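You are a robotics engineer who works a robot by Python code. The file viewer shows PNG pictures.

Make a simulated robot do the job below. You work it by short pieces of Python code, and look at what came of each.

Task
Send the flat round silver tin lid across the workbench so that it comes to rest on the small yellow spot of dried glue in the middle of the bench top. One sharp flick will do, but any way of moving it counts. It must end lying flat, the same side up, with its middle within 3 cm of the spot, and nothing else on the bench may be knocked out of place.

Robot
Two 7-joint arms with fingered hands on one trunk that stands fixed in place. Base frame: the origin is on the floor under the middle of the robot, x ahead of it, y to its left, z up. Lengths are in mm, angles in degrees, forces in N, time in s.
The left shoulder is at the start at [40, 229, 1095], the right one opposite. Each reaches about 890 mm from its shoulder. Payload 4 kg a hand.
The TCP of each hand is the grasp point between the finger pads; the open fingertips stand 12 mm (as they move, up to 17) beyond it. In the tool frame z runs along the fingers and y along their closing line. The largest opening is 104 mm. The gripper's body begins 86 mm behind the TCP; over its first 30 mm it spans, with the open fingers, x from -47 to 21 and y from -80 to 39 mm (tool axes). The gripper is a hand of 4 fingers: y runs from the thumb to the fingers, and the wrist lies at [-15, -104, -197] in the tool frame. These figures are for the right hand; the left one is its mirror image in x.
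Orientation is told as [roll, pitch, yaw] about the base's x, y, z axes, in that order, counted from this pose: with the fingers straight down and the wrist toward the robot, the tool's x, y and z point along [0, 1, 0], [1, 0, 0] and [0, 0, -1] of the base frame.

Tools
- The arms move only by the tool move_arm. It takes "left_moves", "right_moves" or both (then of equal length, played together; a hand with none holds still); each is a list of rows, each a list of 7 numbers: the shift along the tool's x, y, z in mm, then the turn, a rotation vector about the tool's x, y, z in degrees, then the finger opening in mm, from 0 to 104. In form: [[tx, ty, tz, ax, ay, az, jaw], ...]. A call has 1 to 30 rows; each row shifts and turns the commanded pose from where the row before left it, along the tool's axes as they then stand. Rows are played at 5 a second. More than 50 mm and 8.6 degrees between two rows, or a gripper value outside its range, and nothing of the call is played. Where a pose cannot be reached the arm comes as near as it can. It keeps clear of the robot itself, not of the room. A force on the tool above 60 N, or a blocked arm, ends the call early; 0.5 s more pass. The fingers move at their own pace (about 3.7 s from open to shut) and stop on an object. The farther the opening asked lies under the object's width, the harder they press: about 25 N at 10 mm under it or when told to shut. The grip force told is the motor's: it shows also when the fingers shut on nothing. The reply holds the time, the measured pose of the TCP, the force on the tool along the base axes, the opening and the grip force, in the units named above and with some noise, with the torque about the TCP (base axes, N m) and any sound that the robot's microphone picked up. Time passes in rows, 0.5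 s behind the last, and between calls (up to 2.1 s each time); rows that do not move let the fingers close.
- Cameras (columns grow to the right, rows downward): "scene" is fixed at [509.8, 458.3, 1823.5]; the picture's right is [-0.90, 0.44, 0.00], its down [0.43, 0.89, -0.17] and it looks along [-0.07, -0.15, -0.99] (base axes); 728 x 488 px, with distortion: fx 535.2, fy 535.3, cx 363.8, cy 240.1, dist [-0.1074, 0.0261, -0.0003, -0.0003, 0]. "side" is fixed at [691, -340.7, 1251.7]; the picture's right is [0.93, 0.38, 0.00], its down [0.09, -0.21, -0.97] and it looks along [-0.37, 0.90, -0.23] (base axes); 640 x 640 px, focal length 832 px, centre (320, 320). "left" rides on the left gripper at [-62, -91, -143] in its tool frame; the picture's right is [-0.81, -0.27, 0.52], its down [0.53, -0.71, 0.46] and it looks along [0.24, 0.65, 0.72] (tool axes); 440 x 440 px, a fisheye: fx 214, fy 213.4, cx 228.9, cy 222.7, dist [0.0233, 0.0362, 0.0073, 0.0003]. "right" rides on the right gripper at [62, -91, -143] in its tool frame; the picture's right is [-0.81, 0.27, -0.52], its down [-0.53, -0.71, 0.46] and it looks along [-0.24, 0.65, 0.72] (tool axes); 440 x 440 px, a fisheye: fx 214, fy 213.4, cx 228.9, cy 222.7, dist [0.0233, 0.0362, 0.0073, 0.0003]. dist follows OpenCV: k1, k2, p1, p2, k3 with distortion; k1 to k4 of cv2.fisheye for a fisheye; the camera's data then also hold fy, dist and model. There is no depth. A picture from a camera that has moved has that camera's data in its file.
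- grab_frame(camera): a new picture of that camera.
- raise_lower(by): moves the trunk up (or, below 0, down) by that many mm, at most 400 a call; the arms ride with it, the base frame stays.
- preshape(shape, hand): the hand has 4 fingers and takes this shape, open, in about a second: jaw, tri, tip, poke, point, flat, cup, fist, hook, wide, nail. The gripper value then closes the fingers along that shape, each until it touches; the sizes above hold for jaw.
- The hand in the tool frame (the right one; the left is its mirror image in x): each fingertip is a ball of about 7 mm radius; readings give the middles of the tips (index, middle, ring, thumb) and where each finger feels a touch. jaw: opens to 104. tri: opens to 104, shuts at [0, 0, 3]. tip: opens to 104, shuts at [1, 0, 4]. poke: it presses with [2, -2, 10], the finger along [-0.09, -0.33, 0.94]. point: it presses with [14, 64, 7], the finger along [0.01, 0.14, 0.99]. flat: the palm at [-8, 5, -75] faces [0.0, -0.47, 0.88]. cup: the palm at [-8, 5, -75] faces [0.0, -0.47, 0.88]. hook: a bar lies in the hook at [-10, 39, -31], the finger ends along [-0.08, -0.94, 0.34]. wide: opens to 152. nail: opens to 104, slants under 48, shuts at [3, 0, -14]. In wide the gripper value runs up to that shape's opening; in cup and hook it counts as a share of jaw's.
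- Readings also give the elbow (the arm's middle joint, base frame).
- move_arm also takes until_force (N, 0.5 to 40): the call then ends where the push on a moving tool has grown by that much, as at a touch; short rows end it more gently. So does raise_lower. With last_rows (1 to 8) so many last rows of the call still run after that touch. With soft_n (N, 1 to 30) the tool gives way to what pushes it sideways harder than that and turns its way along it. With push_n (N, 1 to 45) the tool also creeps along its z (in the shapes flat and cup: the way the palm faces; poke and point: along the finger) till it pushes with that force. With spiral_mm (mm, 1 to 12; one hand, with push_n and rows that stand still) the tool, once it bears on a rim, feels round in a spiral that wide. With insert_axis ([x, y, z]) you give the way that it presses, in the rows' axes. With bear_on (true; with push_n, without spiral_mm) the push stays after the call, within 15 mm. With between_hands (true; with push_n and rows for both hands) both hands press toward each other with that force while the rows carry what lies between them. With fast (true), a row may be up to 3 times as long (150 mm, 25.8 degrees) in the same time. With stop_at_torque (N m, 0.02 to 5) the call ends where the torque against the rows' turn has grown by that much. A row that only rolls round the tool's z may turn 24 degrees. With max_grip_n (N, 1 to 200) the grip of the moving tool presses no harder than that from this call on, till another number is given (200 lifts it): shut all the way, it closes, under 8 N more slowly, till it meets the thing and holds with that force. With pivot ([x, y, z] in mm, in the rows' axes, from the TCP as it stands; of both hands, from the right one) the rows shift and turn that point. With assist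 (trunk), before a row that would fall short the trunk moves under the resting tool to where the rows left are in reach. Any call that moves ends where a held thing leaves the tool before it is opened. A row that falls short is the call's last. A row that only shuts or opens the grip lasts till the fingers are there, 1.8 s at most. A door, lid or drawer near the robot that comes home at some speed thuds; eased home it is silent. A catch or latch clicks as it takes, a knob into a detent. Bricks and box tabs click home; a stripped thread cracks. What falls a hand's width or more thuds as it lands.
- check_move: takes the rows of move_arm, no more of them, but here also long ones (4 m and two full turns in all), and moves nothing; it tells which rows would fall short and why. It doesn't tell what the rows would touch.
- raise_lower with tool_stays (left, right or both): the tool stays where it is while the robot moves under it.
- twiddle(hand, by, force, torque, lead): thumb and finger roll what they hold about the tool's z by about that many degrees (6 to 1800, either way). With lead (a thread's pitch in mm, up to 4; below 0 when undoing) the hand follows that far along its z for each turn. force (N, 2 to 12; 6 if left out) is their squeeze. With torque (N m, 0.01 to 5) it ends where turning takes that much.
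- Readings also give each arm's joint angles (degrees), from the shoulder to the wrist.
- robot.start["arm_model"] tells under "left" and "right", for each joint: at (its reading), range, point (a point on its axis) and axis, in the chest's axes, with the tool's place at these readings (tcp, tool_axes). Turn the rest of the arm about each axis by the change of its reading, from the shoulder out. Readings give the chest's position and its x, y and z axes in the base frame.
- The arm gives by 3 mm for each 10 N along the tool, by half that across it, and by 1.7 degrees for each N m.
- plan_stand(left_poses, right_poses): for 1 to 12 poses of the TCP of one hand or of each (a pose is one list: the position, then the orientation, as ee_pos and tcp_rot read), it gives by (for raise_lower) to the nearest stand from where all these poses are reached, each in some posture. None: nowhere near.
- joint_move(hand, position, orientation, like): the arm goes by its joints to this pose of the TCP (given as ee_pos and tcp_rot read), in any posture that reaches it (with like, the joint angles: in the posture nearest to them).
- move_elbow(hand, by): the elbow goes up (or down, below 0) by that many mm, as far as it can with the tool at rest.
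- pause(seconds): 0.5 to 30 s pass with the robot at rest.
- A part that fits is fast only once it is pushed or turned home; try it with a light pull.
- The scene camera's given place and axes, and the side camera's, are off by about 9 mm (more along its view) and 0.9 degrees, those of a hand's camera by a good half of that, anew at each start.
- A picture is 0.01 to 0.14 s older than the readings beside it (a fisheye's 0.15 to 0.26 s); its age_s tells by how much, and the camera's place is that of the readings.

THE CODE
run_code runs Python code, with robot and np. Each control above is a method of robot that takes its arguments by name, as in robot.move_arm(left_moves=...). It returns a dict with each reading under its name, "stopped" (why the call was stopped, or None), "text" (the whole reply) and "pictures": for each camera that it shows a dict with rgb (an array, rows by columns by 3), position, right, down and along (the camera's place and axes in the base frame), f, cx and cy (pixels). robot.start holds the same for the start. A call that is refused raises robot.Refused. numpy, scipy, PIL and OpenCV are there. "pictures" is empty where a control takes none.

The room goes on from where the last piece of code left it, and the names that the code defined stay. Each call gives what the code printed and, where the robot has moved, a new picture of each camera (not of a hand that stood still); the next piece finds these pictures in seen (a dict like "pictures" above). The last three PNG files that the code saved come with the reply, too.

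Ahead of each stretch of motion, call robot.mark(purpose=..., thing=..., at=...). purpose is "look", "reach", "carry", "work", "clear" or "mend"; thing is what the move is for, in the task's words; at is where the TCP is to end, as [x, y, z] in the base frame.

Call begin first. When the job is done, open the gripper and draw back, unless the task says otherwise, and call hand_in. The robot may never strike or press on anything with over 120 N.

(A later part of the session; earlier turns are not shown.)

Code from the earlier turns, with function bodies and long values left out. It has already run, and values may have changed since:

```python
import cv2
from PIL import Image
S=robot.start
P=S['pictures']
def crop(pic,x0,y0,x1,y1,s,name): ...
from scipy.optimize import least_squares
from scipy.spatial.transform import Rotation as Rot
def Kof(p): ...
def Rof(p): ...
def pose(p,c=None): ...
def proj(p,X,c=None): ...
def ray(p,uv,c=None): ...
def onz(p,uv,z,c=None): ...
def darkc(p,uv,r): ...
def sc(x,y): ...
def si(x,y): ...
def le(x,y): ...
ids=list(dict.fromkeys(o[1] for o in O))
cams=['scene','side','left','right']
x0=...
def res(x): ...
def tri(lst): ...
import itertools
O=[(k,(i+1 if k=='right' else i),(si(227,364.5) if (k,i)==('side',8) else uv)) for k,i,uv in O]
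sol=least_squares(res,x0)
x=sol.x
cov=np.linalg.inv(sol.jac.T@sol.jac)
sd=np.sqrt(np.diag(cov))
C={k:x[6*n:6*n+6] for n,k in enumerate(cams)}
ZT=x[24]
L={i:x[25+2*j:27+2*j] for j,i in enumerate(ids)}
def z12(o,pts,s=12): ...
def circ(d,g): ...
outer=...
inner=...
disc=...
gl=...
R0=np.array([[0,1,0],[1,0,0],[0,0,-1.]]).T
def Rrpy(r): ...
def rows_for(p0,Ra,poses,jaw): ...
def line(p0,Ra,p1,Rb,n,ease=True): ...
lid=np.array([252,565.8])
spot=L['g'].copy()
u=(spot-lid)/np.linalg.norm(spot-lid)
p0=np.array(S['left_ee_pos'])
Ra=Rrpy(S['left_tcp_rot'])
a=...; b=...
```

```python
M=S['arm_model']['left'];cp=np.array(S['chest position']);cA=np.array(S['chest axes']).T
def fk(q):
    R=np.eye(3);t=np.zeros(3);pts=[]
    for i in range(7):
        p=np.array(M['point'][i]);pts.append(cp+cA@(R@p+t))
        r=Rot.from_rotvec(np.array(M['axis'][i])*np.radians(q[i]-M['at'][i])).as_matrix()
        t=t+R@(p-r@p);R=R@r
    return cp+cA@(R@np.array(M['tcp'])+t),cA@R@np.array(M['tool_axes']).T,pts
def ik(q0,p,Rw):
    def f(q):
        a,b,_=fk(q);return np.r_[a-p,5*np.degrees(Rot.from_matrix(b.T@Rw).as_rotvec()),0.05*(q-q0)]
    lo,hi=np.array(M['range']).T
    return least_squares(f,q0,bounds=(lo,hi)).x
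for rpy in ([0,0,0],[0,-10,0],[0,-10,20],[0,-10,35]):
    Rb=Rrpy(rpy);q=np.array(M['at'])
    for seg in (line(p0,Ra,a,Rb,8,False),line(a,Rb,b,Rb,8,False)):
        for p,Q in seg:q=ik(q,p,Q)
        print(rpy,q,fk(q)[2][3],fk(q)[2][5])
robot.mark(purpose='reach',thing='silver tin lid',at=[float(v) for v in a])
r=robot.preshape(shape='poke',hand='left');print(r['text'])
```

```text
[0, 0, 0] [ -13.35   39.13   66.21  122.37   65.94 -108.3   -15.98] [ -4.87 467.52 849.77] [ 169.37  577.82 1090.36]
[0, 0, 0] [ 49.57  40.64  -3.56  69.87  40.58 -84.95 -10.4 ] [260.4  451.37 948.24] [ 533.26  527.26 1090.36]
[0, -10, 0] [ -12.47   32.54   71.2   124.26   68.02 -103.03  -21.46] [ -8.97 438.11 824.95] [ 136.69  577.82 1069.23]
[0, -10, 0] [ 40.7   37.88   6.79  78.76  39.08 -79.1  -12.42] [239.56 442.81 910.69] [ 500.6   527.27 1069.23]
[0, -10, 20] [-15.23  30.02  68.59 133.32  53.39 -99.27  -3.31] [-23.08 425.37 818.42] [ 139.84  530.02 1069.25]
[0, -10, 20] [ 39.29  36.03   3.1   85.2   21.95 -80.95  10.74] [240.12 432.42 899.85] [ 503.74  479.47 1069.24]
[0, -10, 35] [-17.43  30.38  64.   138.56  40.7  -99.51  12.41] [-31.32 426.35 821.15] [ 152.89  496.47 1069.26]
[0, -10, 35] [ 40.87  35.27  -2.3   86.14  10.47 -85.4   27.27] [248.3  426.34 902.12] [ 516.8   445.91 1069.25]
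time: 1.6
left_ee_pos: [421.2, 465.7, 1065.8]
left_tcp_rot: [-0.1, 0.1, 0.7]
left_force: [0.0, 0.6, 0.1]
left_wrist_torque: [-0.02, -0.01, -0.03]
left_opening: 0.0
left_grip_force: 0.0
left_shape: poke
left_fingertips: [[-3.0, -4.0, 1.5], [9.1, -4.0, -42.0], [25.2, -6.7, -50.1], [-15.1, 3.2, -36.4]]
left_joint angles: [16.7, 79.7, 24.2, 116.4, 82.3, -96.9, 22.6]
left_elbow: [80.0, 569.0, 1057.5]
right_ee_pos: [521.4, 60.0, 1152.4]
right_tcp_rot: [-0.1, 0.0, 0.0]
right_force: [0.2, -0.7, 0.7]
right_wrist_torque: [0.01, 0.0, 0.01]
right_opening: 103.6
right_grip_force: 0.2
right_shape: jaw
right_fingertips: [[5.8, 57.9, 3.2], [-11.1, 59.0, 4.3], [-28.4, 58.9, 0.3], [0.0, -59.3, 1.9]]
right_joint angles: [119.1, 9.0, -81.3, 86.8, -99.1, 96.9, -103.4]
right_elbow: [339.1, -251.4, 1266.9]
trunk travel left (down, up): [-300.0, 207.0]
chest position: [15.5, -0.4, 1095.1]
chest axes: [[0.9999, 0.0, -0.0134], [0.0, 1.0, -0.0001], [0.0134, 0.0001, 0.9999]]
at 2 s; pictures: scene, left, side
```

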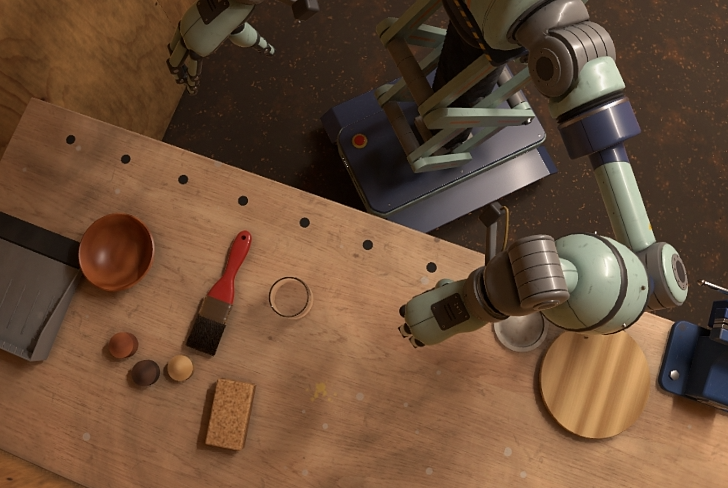

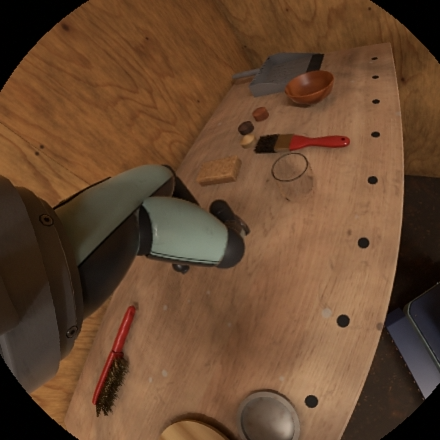

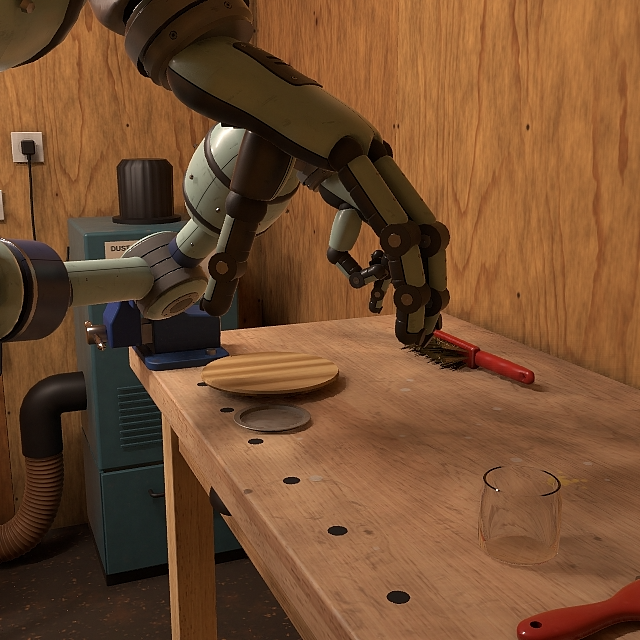

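```python
cp0=cp.copy()
for up in (0,100,150,190):
  for rpy in ([0,0,0],[0,0,20]):
    Rb=Rrpy(rpy);q=np.array(M['at'])
    for s in np.linspace(0,1,5):
        cp=cp0+[0,0,up*s];q=ik(q,p0,Ra)
    print(up,rpy,'start',q,fk(q)[2][3])
    for seg in (line(p0,Ra,a,Rb,8,False),line(a,Rb,(a+b)/2,Rb,4,False),line((a+b)/2,Rb,b,Rb,4,False)):
        for p,Q in seg:q=ik(q,p,Q)
        print('    ',q,fk(q)[2][3])
cp=cp0
```

```text
0 [0, 0, 0] start [ 15.92  84.39  19.36 114.34  84.24 -90.72  22.78] [  74.89  572.26 1080.66]
     [ -14.06   39.38   66.28  122.37   66.33 -107.7   -15.7 ] [ -7.7  468.59 851.35]
     [ 10.03  51.34  27.13 105.41  55.89 -93.71  -3.85] [103.05 506.15 898.98]
     [ 49.6   41.    -4.13  69.87  41.08 -84.7  -10.1 ] [259.55 452.79 949.13]
0 [0, 0, 20] start [ 15.92  84.39  19.36 114.34  84.24 -90.72  22.78] [  74.89  572.26 1080.66]
     [ -15.91   37.98   64.56  129.3    54.53 -106.43    2.71] [-16.41 462.16 847.04]
     [  9.54  51.04  24.02 111.13  43.21 -96.09  17.38] [102.52 504.11 895.97]
     [ 48.04  39.99  -6.52  75.6   28.56 -86.72  12.47] [258.93 447.18 939.99]
100 [0, 0, 0] start [  2.52  66.68  28.34 120.77  69.14 -92.91  18.37] [  72.98  550.51 1073.67]
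     [-27.08  32.38  59.56 119.3   63.47 -87.66 -21.9 ] [-71.5  435.13 941.92]
     [  1.05  44.35  26.56 102.52  50.93 -81.95  -9.32] [ 72.38 479.03 959.21]
     [ 40.32  36.72   0.2   66.46  38.22 -74.66 -14.48] [ 242.65  434.47 1004.65]
100 [0, 0, 20] start [  2.52  66.68  28.34 120.77  69.14 -92.91  18.37] [  72.98  550.51 1073.67]
     [-28.06  29.91  57.28 126.06  49.43 -85.95  -0.54] [-79.14 422.5  935.51]
     [  1.22  41.78  24.33 108.21  35.49 -84.74  12.41] [ 73.81 467.34 947.58]
     [ 38.36  34.34  -0.51  72.38  23.1  -76.54   9.22] [241.3  422.53 991.18]
150 [0, 0, 0] start [ -3.62  61.04  29.04 121.96  63.47 -89.32  15.71] [  57.65  537.03 1090.25]
     [-32.1   31.2   54.28 115.74  62.72 -77.08 -24.25] [-93.92 428.08 997.25]
     [ -1.93  42.09  24.46  99.12  49.55 -74.93 -11.77] [ 60.19 468.71 997.47]
     [ 37.62  34.71   0.86  62.25  37.69 -68.56 -17.25] [ 237.61  424.98 1039.94]
150 [0, 0, 20] start [ -3.62  61.04  29.04 121.96  63.47 -89.32  15.71] [  57.65  537.03 1090.25]
     [-32.45  28.13  52.02 122.34  47.11 -75.59  -1.21] [-100.34  412.06  988.6 ]
     [ -1.5   38.28  23.1  104.79  32.66 -77.94  10.42] [ 61.91 451.24 981.79]
     [ 35.4   31.64   1.25  68.45  21.04 -70.29   7.44] [ 235.28  409.72 1024.29]
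190 [0, 0, 0] start [ -7.75  57.25  28.26 121.91  59.32 -85.39  13.61] [  43.88  526.   1109.24]
     [-35.15  31.32  49.42 111.98  62.55 -68.66 -25.91] [-105.49  427.32 1043.26]
     [ -3.47  40.73  22.11  95.45  48.94 -69.03 -13.74] [  53.6   461.92 1030.65]
     [ 36.5   33.19   0.78  57.42  37.85 -63.15 -19.94] [ 236.62  417.35 1071.99]
190 [0, 0, 20] start [ -7.75  57.25  28.26 121.91  59.32 -85.39  13.61] [  43.88  526.   1109.24]
     [-34.92  27.64  47.41 118.45  45.42 -67.59  -1.41] [-111.05  408.14 1031.96]
     [ -2.95  35.95  21.67 101.12  30.84 -72.18   8.99] [  55.03  439.79 1012.08]
     [ 33.96  29.65   2.16  64.02  19.76 -64.71   5.91] [ 232.96  399.86 1054.6 ]
at 2 s; pictures: none, as the robot has not moved
```

```python
Rb=Rrpy([0,0,0]); tipc=np.array([-3,-4,1.5])
def tcp_for(xy,zlow): return np.r_[xy,zlow+7]-Rb@tipc
hover=tcp_for(lid+22*u,ZT+22)
robot.mark(purpose='reach',thing='silver tin lid',at=[float(v) for v in hover])
def show(r):
    print(r['stopped'],{k:r[k] for k in r if k.startswith('left') or k in('time','chest position')})
r=robot.raise_lower(by=140,tool_stays='left');show(r)
if not r['stopped']:
    p0=np.array(r['left_ee_pos']);Ra=Rrpy(r['left_tcp_rot'])
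    r=robot.move_arm(left_moves=rows_for(p0,Ra,line(p0,Ra,hover,Rb,11),0));print(r['text']);print(hover)
```

```text
None {'time': 4.4, 'left_ee_pos': [420.8, 467.8, 1063.2], 'left_tcp_rot': [0.0, 0.2, 0.6], 'left_force': [0.5, 0.3, -0.5], 'left_wrist_torque': [-0.05, -0.04, -0.02], 'left_opening': 0.0, 'left_grip_force': 0.0, 'left_shape': 'poke', 'left_fingertips': [[-2.9, 0.1, 3.1], [8.6, -3.8, -47.3], [24.5, -7.1, -55.8], [-5.9, -2.8, -40.8]], 'left_joint angles': [-3.5, 58.7, 33.2, 124.2, 63.9, -93.4, 14.6], 'left_elbow': [54.4, 532.4, 1072.7], 'chest position': [16.8, 0.2, 1236.3]}
time: 7.7
left_ee_pos: [277.7, 565.2, 914.0]
left_tcp_rot: [-0.1, -0.3, -0.1]
left_force: [-0.4, -0.4, -0.3]
left_wrist_torque: [0.0, -0.01, 0.0]
left_opening: 0.0
left_grip_force: 0.2
left_shape: poke
left_fingertips: [[-2.9, 0.1, 3.1], [8.6, -3.8, -47.3], [24.5, -7.1, -55.8], [-5.9, -2.8, -40.8]]
left_joint angles: [-30.2, 30.8, 59.5, 118.3, 64.6, -83.2, -24.2]
left_elbow: [-89.3, 428.0, 985.1]
right_ee_pos: [523.7, 58.9, 1292.8]
right_tcp_rot: [-0.1, 0.0, 0.0]
right_force: [0.8, 0.4, 0.1]
right_wrist_torque: [0.04, -0.01, 0.02]
right_opening: 103.6
right_grip_force: 0.0
right_shape: jaw
right_fingertips: [[5.8, 57.9, 3.2], [-11.1, 59.0, 4.3], [-28.4, 58.9, 0.3], [0.0, -59.3, 1.9]]
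right_joint angles: [119.0, 9.2, -81.3, 87.3, -99.1, 96.9, -103.1]
right_elbow: [338.2, -256.7, 1406.3]
left joints allow a turn about the tool's z of: [180.0, -280.0]
trunk travel left (down, up): [-440.0, 67.0]
chest position: [16.5, 0.2, 1236.2]
chest axes: [[0.9999, 0.0, -0.0132], [0.0, 1.0, 0.0], [0.0132, 0.0, 0.9999]]
[277.79 565.77 912.6 ]
at 8 s; pictures: scene, right, left, side
```

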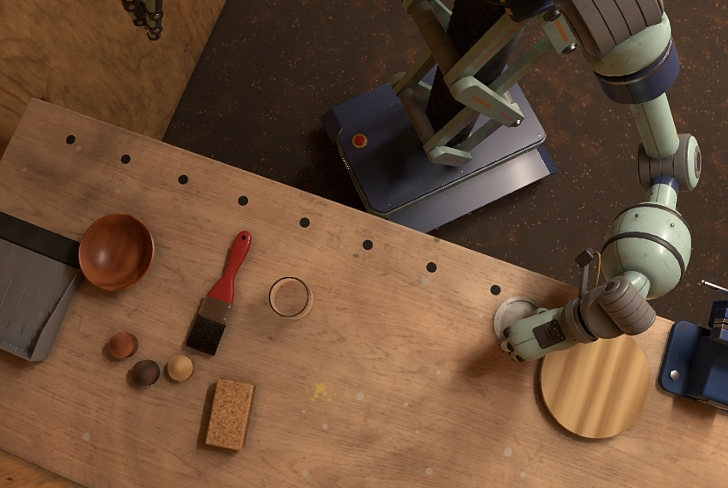

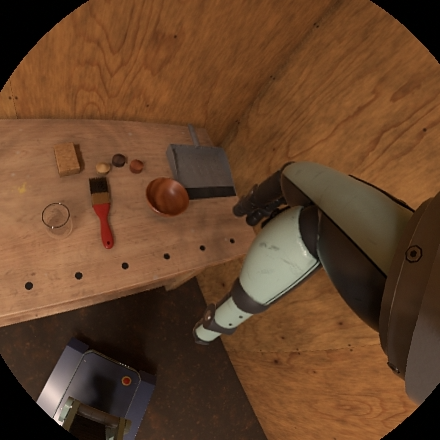

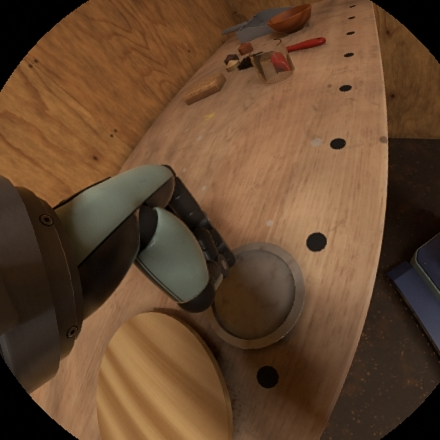

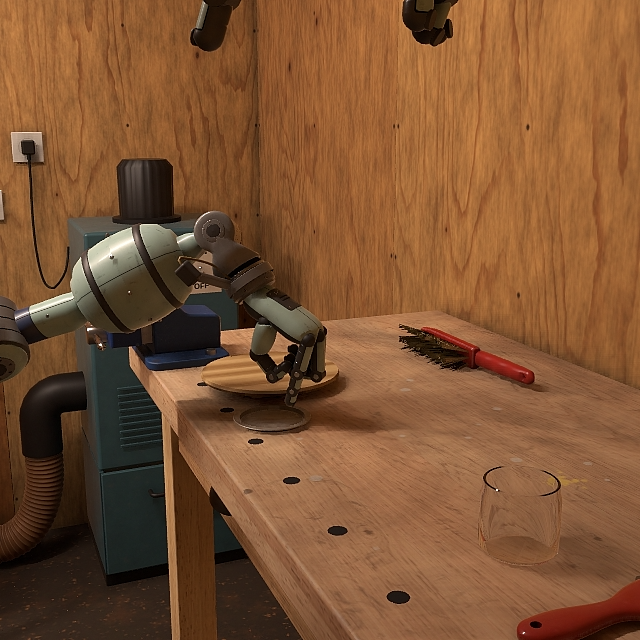

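```python
def overlay(k,pic,box,s,name,circles=(),pts=()):
    x0,y0,x1,y1=box
    im=np.array(Image.fromarray(pic['rgb']).crop(box).resize(((x1-x0)*s,(y1-y0)*s),Image.BICUBIC))
    im=(255*(im/255.)**0.75).astype(np.uint8)
    th=np.linspace(0,2*np.pi,40)
    for c,z,rad in circles:
        for q in proj(pic,np.c_[c[0]+rad*np.cos(th),c[1]+rad*np.sin(th),z+0*th],C[k]):
            cv2.circle(im,tuple(int(v) for v in (q+.5-[x0,y0])*s),2,(0,255,0),-1)
    for X in pts:
        q=proj(pic,X,C[k])[0];cv2.circle(im,tuple(int(v) for v in (q+.5-[x0,y0])*s),4,(0,255,255),-1)
    Image.fromarray(im).save(name)
def tipw(r): return np.array(r['left_ee_pos'])+Rrpy(r['left_tcp_rot'])@np.array(r['left_fingertips'][0])
t=tipw(r);print(t)
overlay('left',seen['left'],(185,215,345,395),6,'a.png',[(lid,886.6,49),(lid,886.6,41)],[t,np.r_[t[:2],ZT],np.r_[L[8],ZT]])
overlay('side',seen['side'],(215,355,345,455),9,'b.png',[(lid,886.6,49)],[t,np.r_[t[:2],ZT]])
```

```text
[277.81 562.29 910.91]
at 8 s; pictures: a.png, b.png
```

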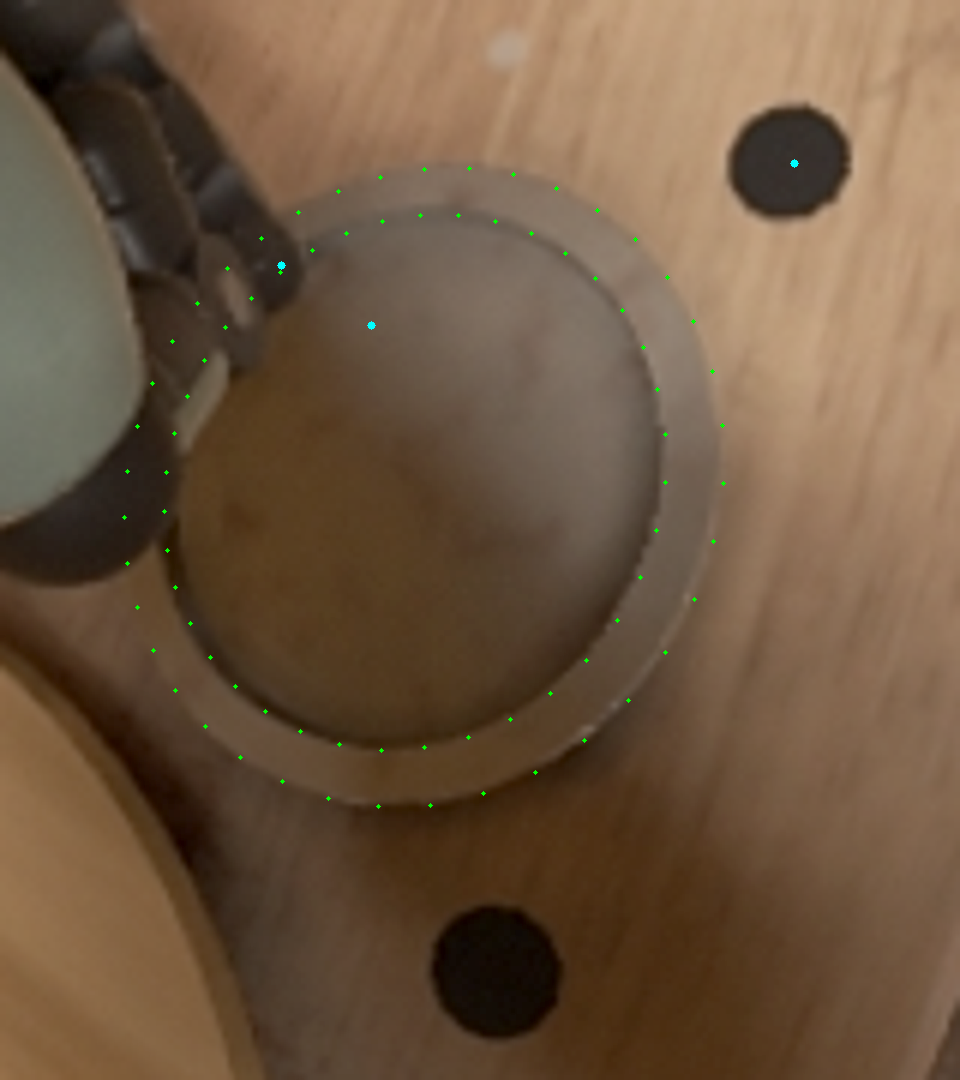

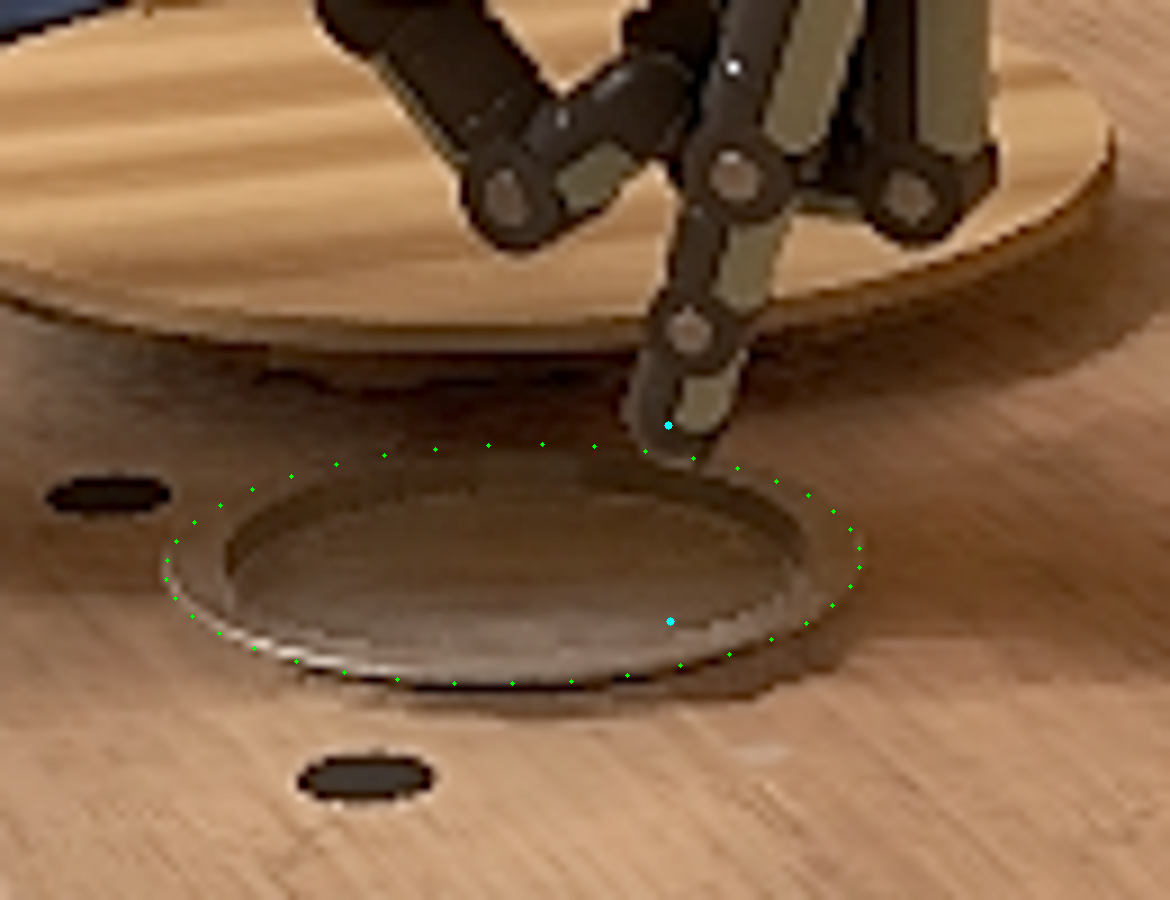

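```python
robot.mark(purpose='reach',thing='silver tin lid',at=[277.8,565.8,893.0])
r=robot.move_arm(left_moves=[[0,0,4.5,0,0,0,0]]*3+[[0,0,1.5,0,0,0,0]]*10,until_force=2.5);print(r['text']);print(tipw(r))
t=tipw(r)
overlay('side',r['pictures']['side'],(215,355,345,455),9,'b.png',[(lid,886.6,49)],[t])
```

```text
time: 9.8
left_ee_pos: [277.8, 564.9, 896.8]
left_tcp_rot: [-0.2, -0.3, -0.1]
left_force: [0.7, -0.1, 0.7]
left_wrist_torque: [0.02, -0.01, 0.01]
left_opening: 0.0
left_grip_force: 0.1
left_shape: poke
left_fingertips: [[-2.1, -0.6, 2.6], [8.6, -3.8, -47.3], [24.5, -7.1, -55.8], [-5.9, -2.8, -40.8]]
left_joint angles: [-30.2, 29.5, 57.9, 117.2, 63.6, -81.1, -25.7]
left_elbow: [-90.6, 421.6, 978.3]
right_ee_pos: [524.1, 57.2, 1291.7]
right_tcp_rot: [-0.1, 0.0, 0.0]
right_force: [-0.9, -0.1, 0.7]
right_wrist_torque: [0.01, 0.01, 0.02]
right_opening: 103.6
right_grip_force: 0.1
right_shape: jaw
right_fingertips: [[5.8, 57.9, 3.2], [-11.1, 59.0, 4.3], [-28.4, 58.9, 0.3], [0.0, -59.3, 1.9]]
right_joint angles: [118.9, 9.4, -81.3, 87.4, -99.1, 96.9, -103.2]
right_elbow: [339.2, -256.4, 1407.1]
left joints allow a turn about the tool's z of: [180.0, -280.0]
trunk travel left (down, up): [-441.0, 66.0]
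chest position: [16.6, 0.3, 1236.2]
chest axes: [[0.9999, 0.0, -0.0134], [0.0, 1.0, 0.0], [0.0134, 0.0, 0.9999]]
stopped in row 8 (left hand): the force on the tool changed by as much as was asked; the commanded pose now lies on the row's line, as far along as the tool got
[277.21 562.79 894.2 ]
Traceback (most recent call last):
  File "code10", line 5, in <module>
    overlay('side',r['pictures']['side'],(215,355,345,455),9,'b.png',[(lid,886.6,49)],[t])
                   ~~~~~~~~~~~~~^^^^^^^^
KeyError: 'side'
at 10 s; pictures: scene, left, side
```

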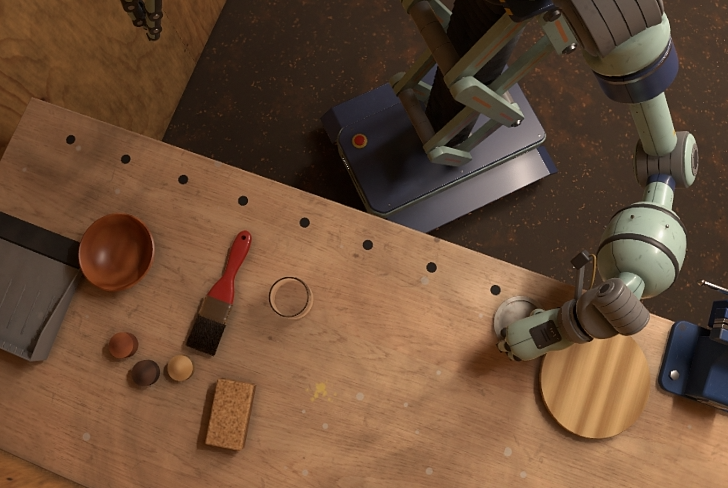

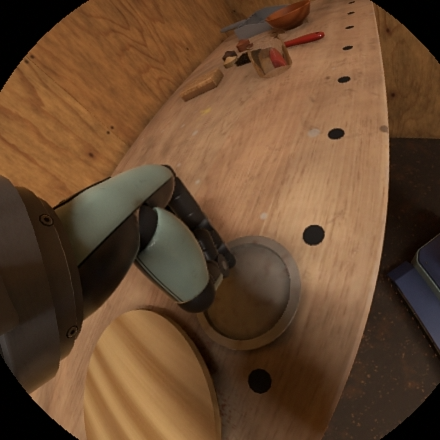

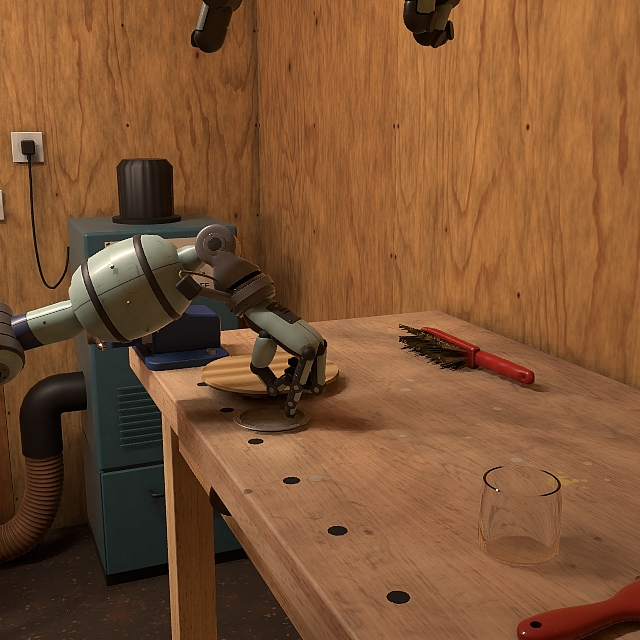

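```python
p=np.array(r['left_ee_pos']);d=np.r_[spot-lid,0]
robot.mark(purpose='work',thing='silver tin lid',at=[float(v) for v in p+d])
steps=[3,6,9,12,14,14,14,14,14,14,12,9,5]
dv=Rb.T@np.r_[u,0]
r=robot.move_arm(left_moves=[[float(dv[0]*s),float(dv[1]*s),0,0,0,0,0] for s in steps],push_n=3);print(r['text']);print(tipw(r))
```

```text
time: 12.9
left_ee_pos: [411.9, 546.9, 889.6]
left_tcp_rot: [0.0, -0.6, -0.1]
left_force: [-4.0, 0.2, 11.8]
left_wrist_torque: [-0.07, 0.05, -0.03]
left_opening: 0.0
left_grip_force: 0.0
left_shape: poke
left_fingertips: [[-3.4, -2.8, 2.4], [8.6, -3.8, -47.3], [24.5, -7.1, -55.8], [-5.9, -2.8, -40.8]]
left_touch: [[-5.4, -0.4, 9.7], -, -, -]
left_joint angles: [-12.0, 39.5, 35.8, 106.7, 53.3, -76.9, -15.0]
left_elbow: [11.6, 463.3, 981.3]
right_ee_pos: [522.3, 57.3, 1292.6]
right_tcp_rot: [0.0, -0.1, 0.0]
right_force: [-0.7, -0.2, -0.5]
right_wrist_torque: [-0.02, -0.02, 0.02]
right_opening: 103.6
right_grip_force: 0.1
right_shape: jaw
right_fingertips: [[5.8, 57.9, 3.2], [-11.1, 59.0, 4.3], [-28.4, 58.9, 0.3], [0.0, -59.3, 1.9]]
right_joint angles: [118.9, 9.4, -81.3, 87.4, -99.1, 96.9, -103.1]
right_elbow: [339.2, -256.4, 1407.1]
left joints allow a turn about the tool's z of: [170.0, -240.0]
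trunk travel left (down, up): [-441.0, 66.0]
chest position: [14.2, -1.8, 1236.8]
chest axes: [[0.9999, 0.0, -0.0119], [0.0, 1.0, 0.0011], [0.0119, -0.0011, 0.9999]]
[409.12 543.5  887.17]
at 13 s; pictures: scene, left, side
```

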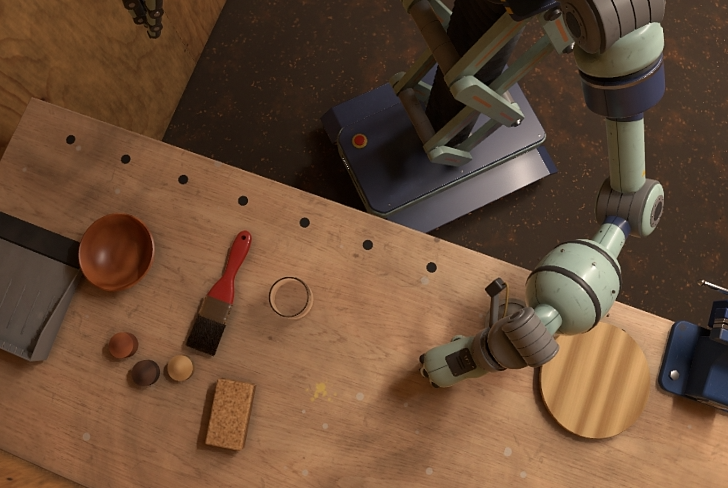

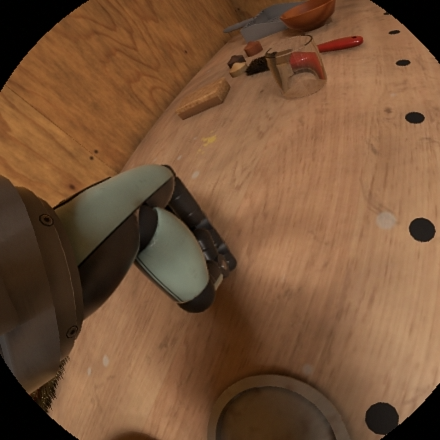

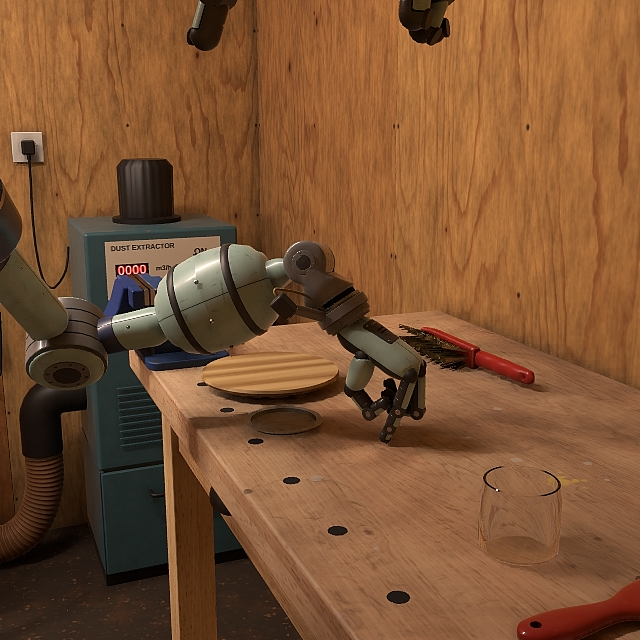

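```python
PIC1=dict(seen)
overlay('left',seen['left'],(190,355,410,440),6,'a.png',[(lid+20*u,886.6,49),(lid+20*u,886.6,41)],[np.r_[L[8],ZT]])
overlay('side',seen['side'],(190,340,430,460),6,'b.png',[(lid+20*u,886.6,49),((181,708.6),900.5,98.6)],[tipw(r)])
overlay('scene',seen['scene'],(520,305,670,450),7,'c.png',[((181,708.6),900.5,98.6)])
```

```text
at 13 s; pictures: a.png, b.png, c.png
```

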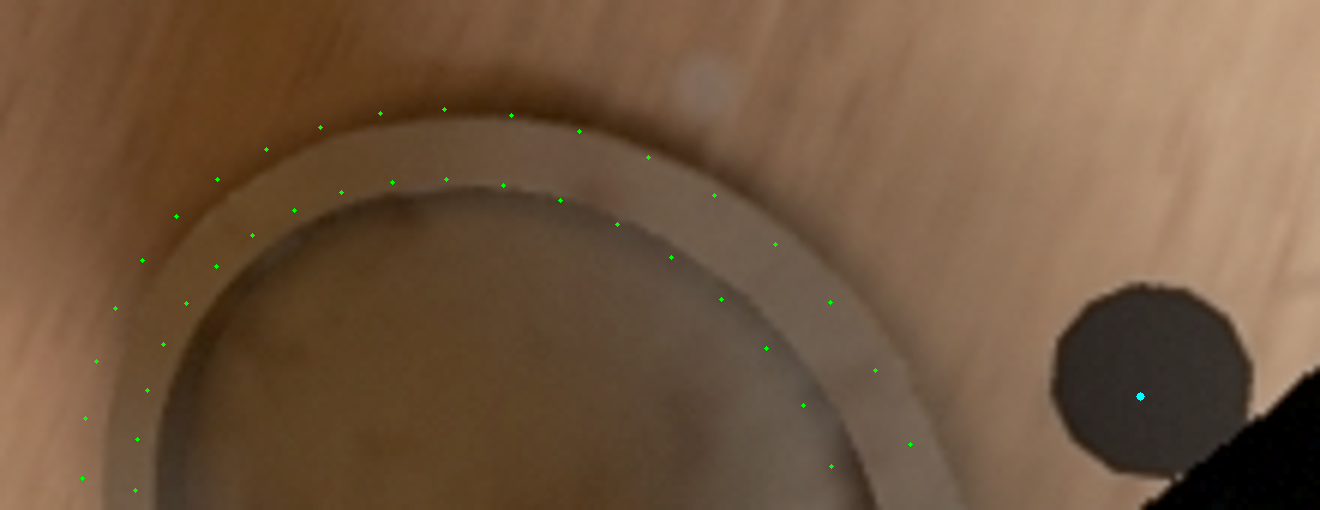

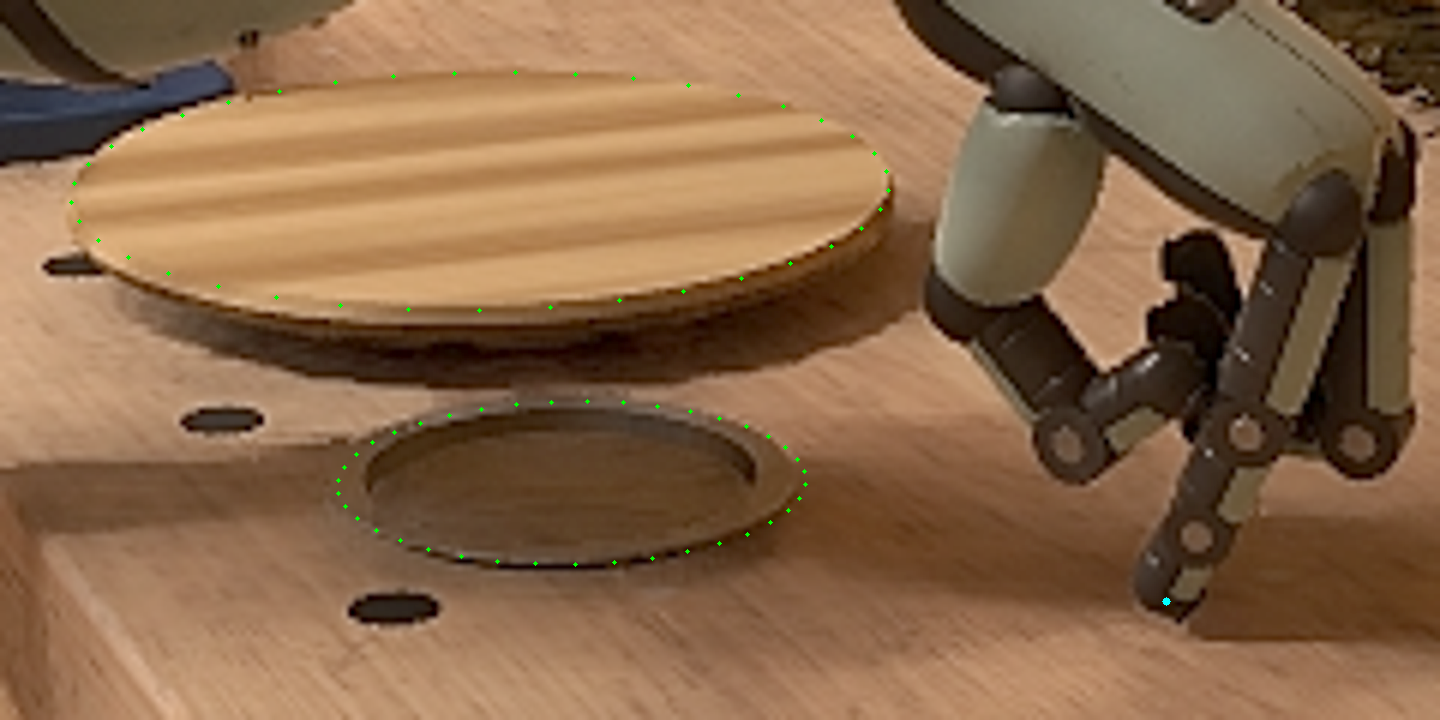

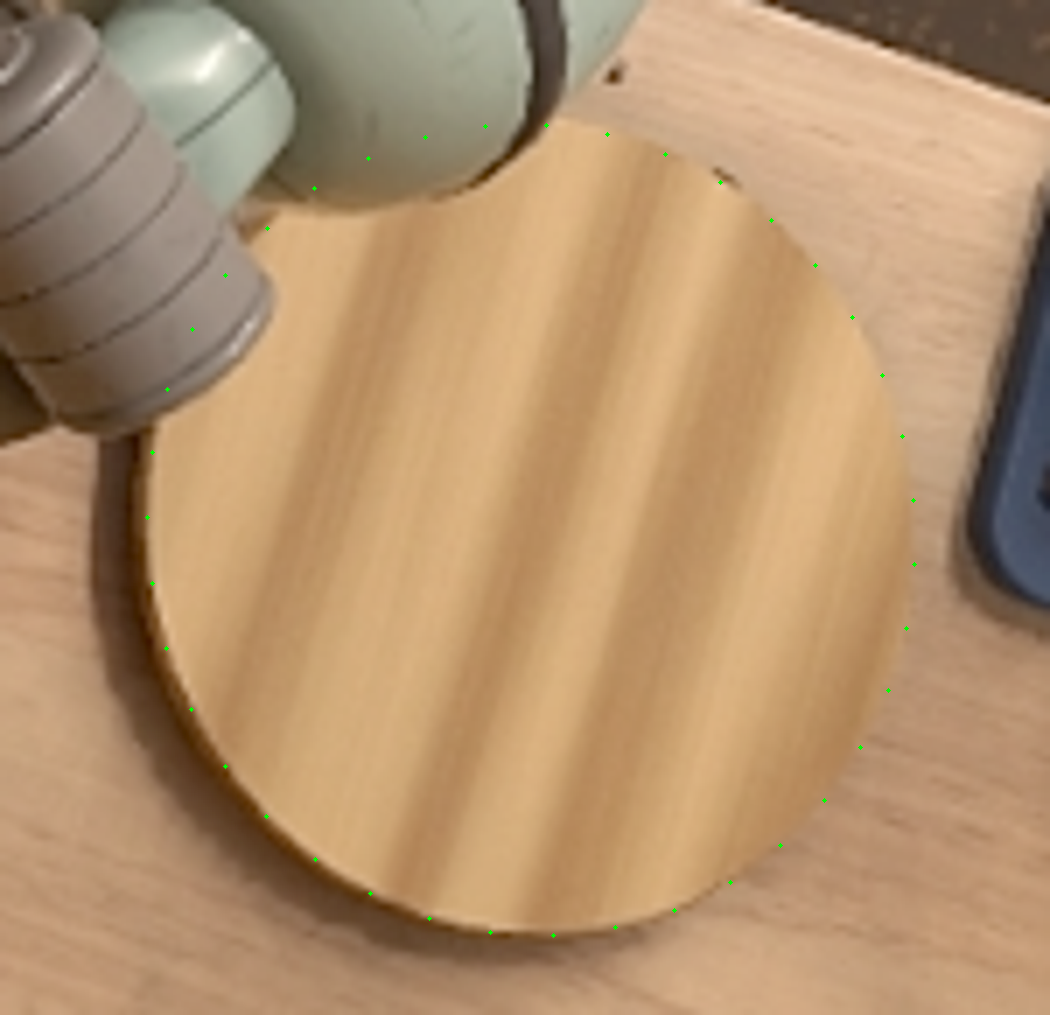

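```python
def circ2(pics,d,z,rad,g):
    def f(q): return np.concatenate([np.linalg.norm(onz(pics[k],uv,z,C[k])[:,:2]-q[:2],axis=1)-rad for k,uv in d.items()])
    s=least_squares(f,g); return s.x,np.abs(s.fun).max()
A=circ2(PIC1,{'left':z12((190,355),[(470,186),(156,460),(230,275),(700,272),(850,440)],6)},886.6,41,[270,560])
B=circ2(PIC1,{'side':z12((190,340),[(365,480),(757,472),(560,407),(440,424),(690,423)],6)},886.6,41,[270,560])
print(A,B, onz(PIC1['left'],z12((190,355),[(1152,380)],6),ZT,C['left']),L[8])
lid=(A[0]+B[0])/2;u=(spot-lid)/np.linalg.norm(spot-lid);yaw=np.degrees(np.arctan2(u[1],u[0]));print(lid,yaw)
Rp=Rrpy([0,3,yaw]);tips=np.array(S['left_fingertips']);mid=tips[:2].mean(0)
ZB=880.3
start=np.r_[lid-u*60,ZB+8.5]-Rp@mid;end=np.r_[spot-u*55,ZB+8.5]-Rp@mid
W=start+tips@Rp.T;print(start,end,W,np.linalg.norm(W[:,:2]-[181,708.6],axis=1)-99)
q=np.array(r['left_joint angles']);cp=np.array(r['chest position']);p=np.array(r['left_ee_pos'])
for seg in (line(p,Rb,start,Rp,8,False),line(start,Rp,(start+end)/2,Rp,5,False),line((start+end)/2,Rp,end,Rp,5,False)):
    for pp,Q in seg:q=ik(q,pp,Q)
    print(q,fk(q)[2][3],fk(q)[2][5])
print('vise',onz(P['scene'],[(675,322),(660,385)],ZT+15,C['scene']),onz(P['scene'],[(700,283),(715,302)],950,C['scene']))
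print(robot.check_move(left_moves=rows_for(p,Rb,line(p,Rb,start+[0,0,40],Rp,8,False)+[(start,Rp)]+line(start,Rp,end,Rp,10,False),0))['text'])
```

```text
(array([270.39, 560.8 ]), np.float64(0.5375876765582177)) (array([267.9 , 565.95]), np.float64(0.2950156636916219)) [[265.95 491.43 882.1 ]] [264.93 493.11]
[269.14 563.37] -7.899811406956593
[151.57 577.42 895.26] [503.3  528.61 895.26] [[208.21 563.3  888.82]
 [211.22 579.94 888.78]
 [215.23 596.75 891.8 ]
 [ 93.89 585.93 896.82]] [48.83 33.16 17.97 51.46]
[-41.15  23.66  70.84 115.67  75.38 -87.34 -44.28] [-152.98  391.71 1001.68] [  60.54  605.23 1097.7 ]
[-22.13  38.73  45.79 110.19  62.25 -82.5  -25.38] [-36.95 459.62 992.88] [ 236.41  580.83 1097.72]
[ 12.41  44.25  14.26  88.21  51.84 -78.61 -19.16] [ 120.2   472.82 1007.64] [ 412.27  556.43 1097.72]
vise [[  0.04 687.18 897.1 ]
 [ 79.67 770.39 897.1 ]] [[-45.6  637.16 950.  ]
 [-53.88 677.36 950.  ]]
every row is in reach
left fingertips at the last pose, as now bent (base frame): [[500.0, 526.0, 888.0], [503.0, 537.0, 937.0], [502.0, 554.0, 945.0], [501.0, 523.0, 931.0]]
at 13 s; pictures: scene, side
```

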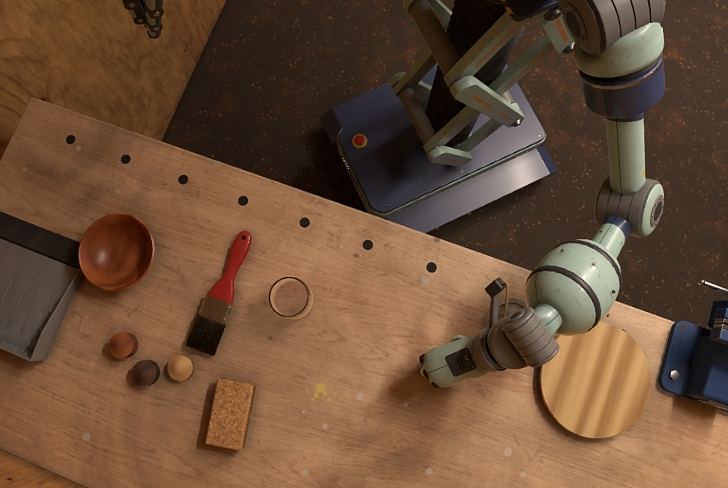

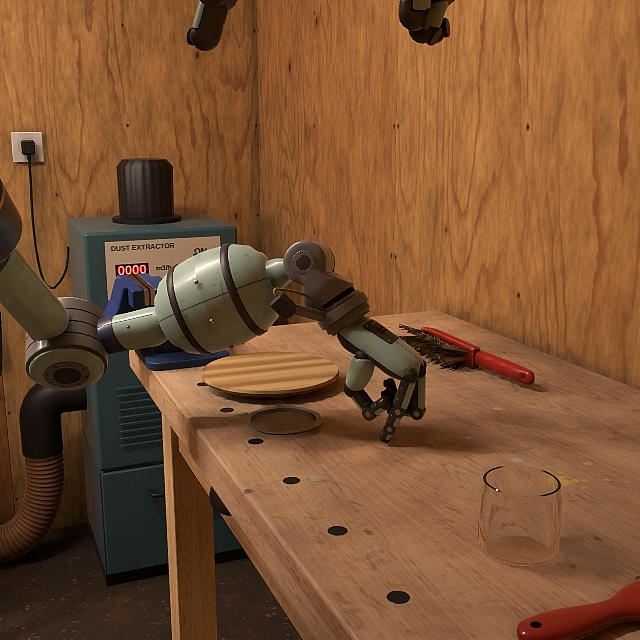

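```python
robot.mark(purpose='mend',thing='silver tin lid',at=[float(v) for v in start])
hov=start+[0,0,42]
def bez(pts,Ra,Rb,n):
    pts=np.array(pts,float);rv=Rot.from_matrix(Ra.T@Rb).as_rotvec();out=[]
    for i in range(1,n+1):
        s=(1-np.cos(np.pi*i/n))/2;w=pts
        while len(w)>1:w=w[:-1]*(1-s)+w[1:]*s
        out.append((w[0],Ra@Rot.from_rotvec(rv*s).as_matrix()))
    return out
ps=bez([p,p+[0,0,70],hov+[60,-8,10],hov],Rb,Rp,13)
r=robot.move_arm(left_moves=rows_for(p,Rb,ps,0));show(r)
if not r['stopped']:
    r=robot.preshape(shape='jaw',hand='left');show(r)
print(hov)
```

```text
None {'time': 15.8, 'left_ee_pos': [151.6, 576.7, 930.1], 'left_tcp_rot': [0.2, 2.7, -7.7], 'left_force': [-1.3, 0.2, 0.3], 'left_wrist_torque': [-0.03, 0.0, 0.0], 'left_opening': 0.0, 'left_grip_force': 0.0, 'left_shape': 'poke', 'left_fingertips': [[-2.6, 0.6, 2.0], [8.6, -3.8, -47.3], [24.5, -7.1, -55.8], [-5.9, -2.8, -40.8]], 'left_joint angles': [-39.4, 23.4, 77.6, 118.8, 77.9, -94.2, -42.8], 'left_elbow': [-149.2, 393.9, 997.7], "left joints allow a turn about the tool's z of": [130.0, -310.0], 'chest position': [16.3, 1.0, 1236.4]}
None {'time': 16.7, 'left_ee_pos': [151.9, 576.7, 929.9], 'left_tcp_rot': [0.2, 2.8, -7.7], 'left_force': [0.3, -0.3, 0.2], 'left_wrist_torque': [0.02, 0.0, -0.01], 'left_opening': 93.7, 'left_grip_force': 0.0, 'left_shape': 'jaw', 'left_fingertips': [[-6.6, 53.9, 4.2], [11.4, 51.1, 4.3], [27.8, 55.8, 1.1], [-0.3, -57.2, 2.2]], 'left_joint angles': [-39.4, 23.4, 77.5, 118.8, 77.8, -94.2, -42.7], 'left_elbow': [-149.2, 393.9, 997.7], 'chest position': [16.4, 1.1, 1236.4]}
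[151.57 577.42 937.26]
at 17 s; pictures: scene, left, side
```

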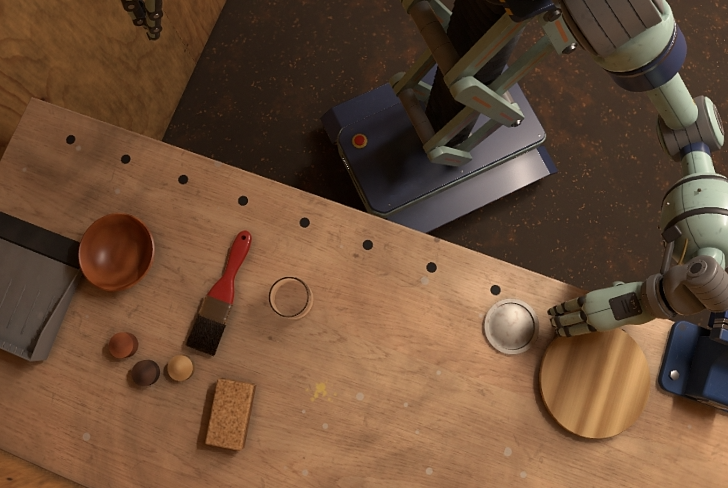

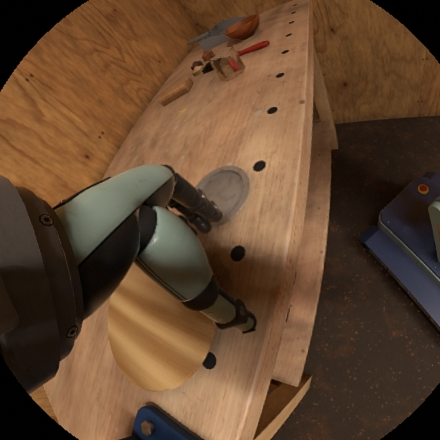

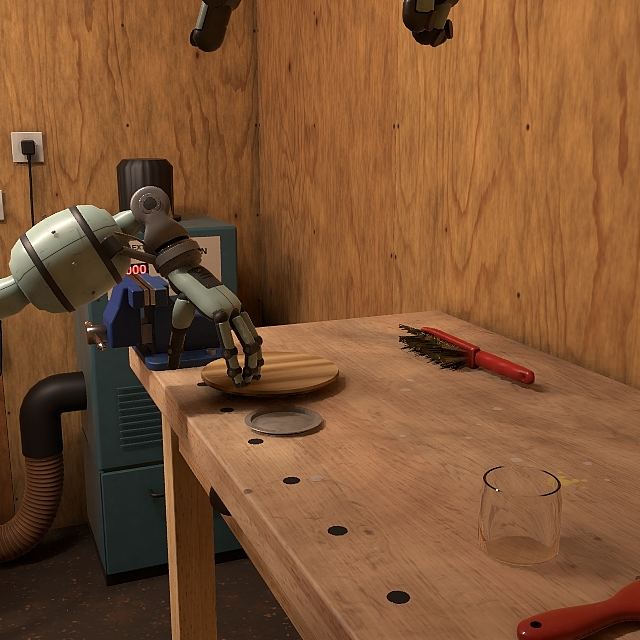

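```python
g=robot.grab_frame(camera='left');print(g.keys());print(g['text'])
PIC2=dict(seen);PIC2['left']=g['pictures']['left']
rr=g if 'left_fingertips' in g else r
TW=np.array(rr['left_ee_pos'])+np.array(rr['left_fingertips'])@Rrpy(rr['left_tcp_rot']).T;print(TW)
overlay('scene',PIC2['scene'],(470,275,610,370),9,'a.png',[(lid,886.6,49),((181,708.6),900.5,98.6)],list(TW)+[np.r_[L[8],ZT]])
overlay('left',PIC2['left'],(160,145,290,275),8,'b.png',[(lid,886.6,49)],list(TW)+[np.r_[L[8],ZT]])
overlay('side',PIC2['side'],(190,330,350,455),8,'c.png',[(lid,886.6,49)],list(TW))
```

```text
dict_keys(['stopped', 'text', 'taken', 'pictures'])
taken
[[204.16 562.99 923.05]
 [203.8  581.2  923.15]
 [210.81 596.79 926.17]
 [ 95.14 584.08 930.5 ]]
at 17 s; pictures: a.png, b.png, c.png
```

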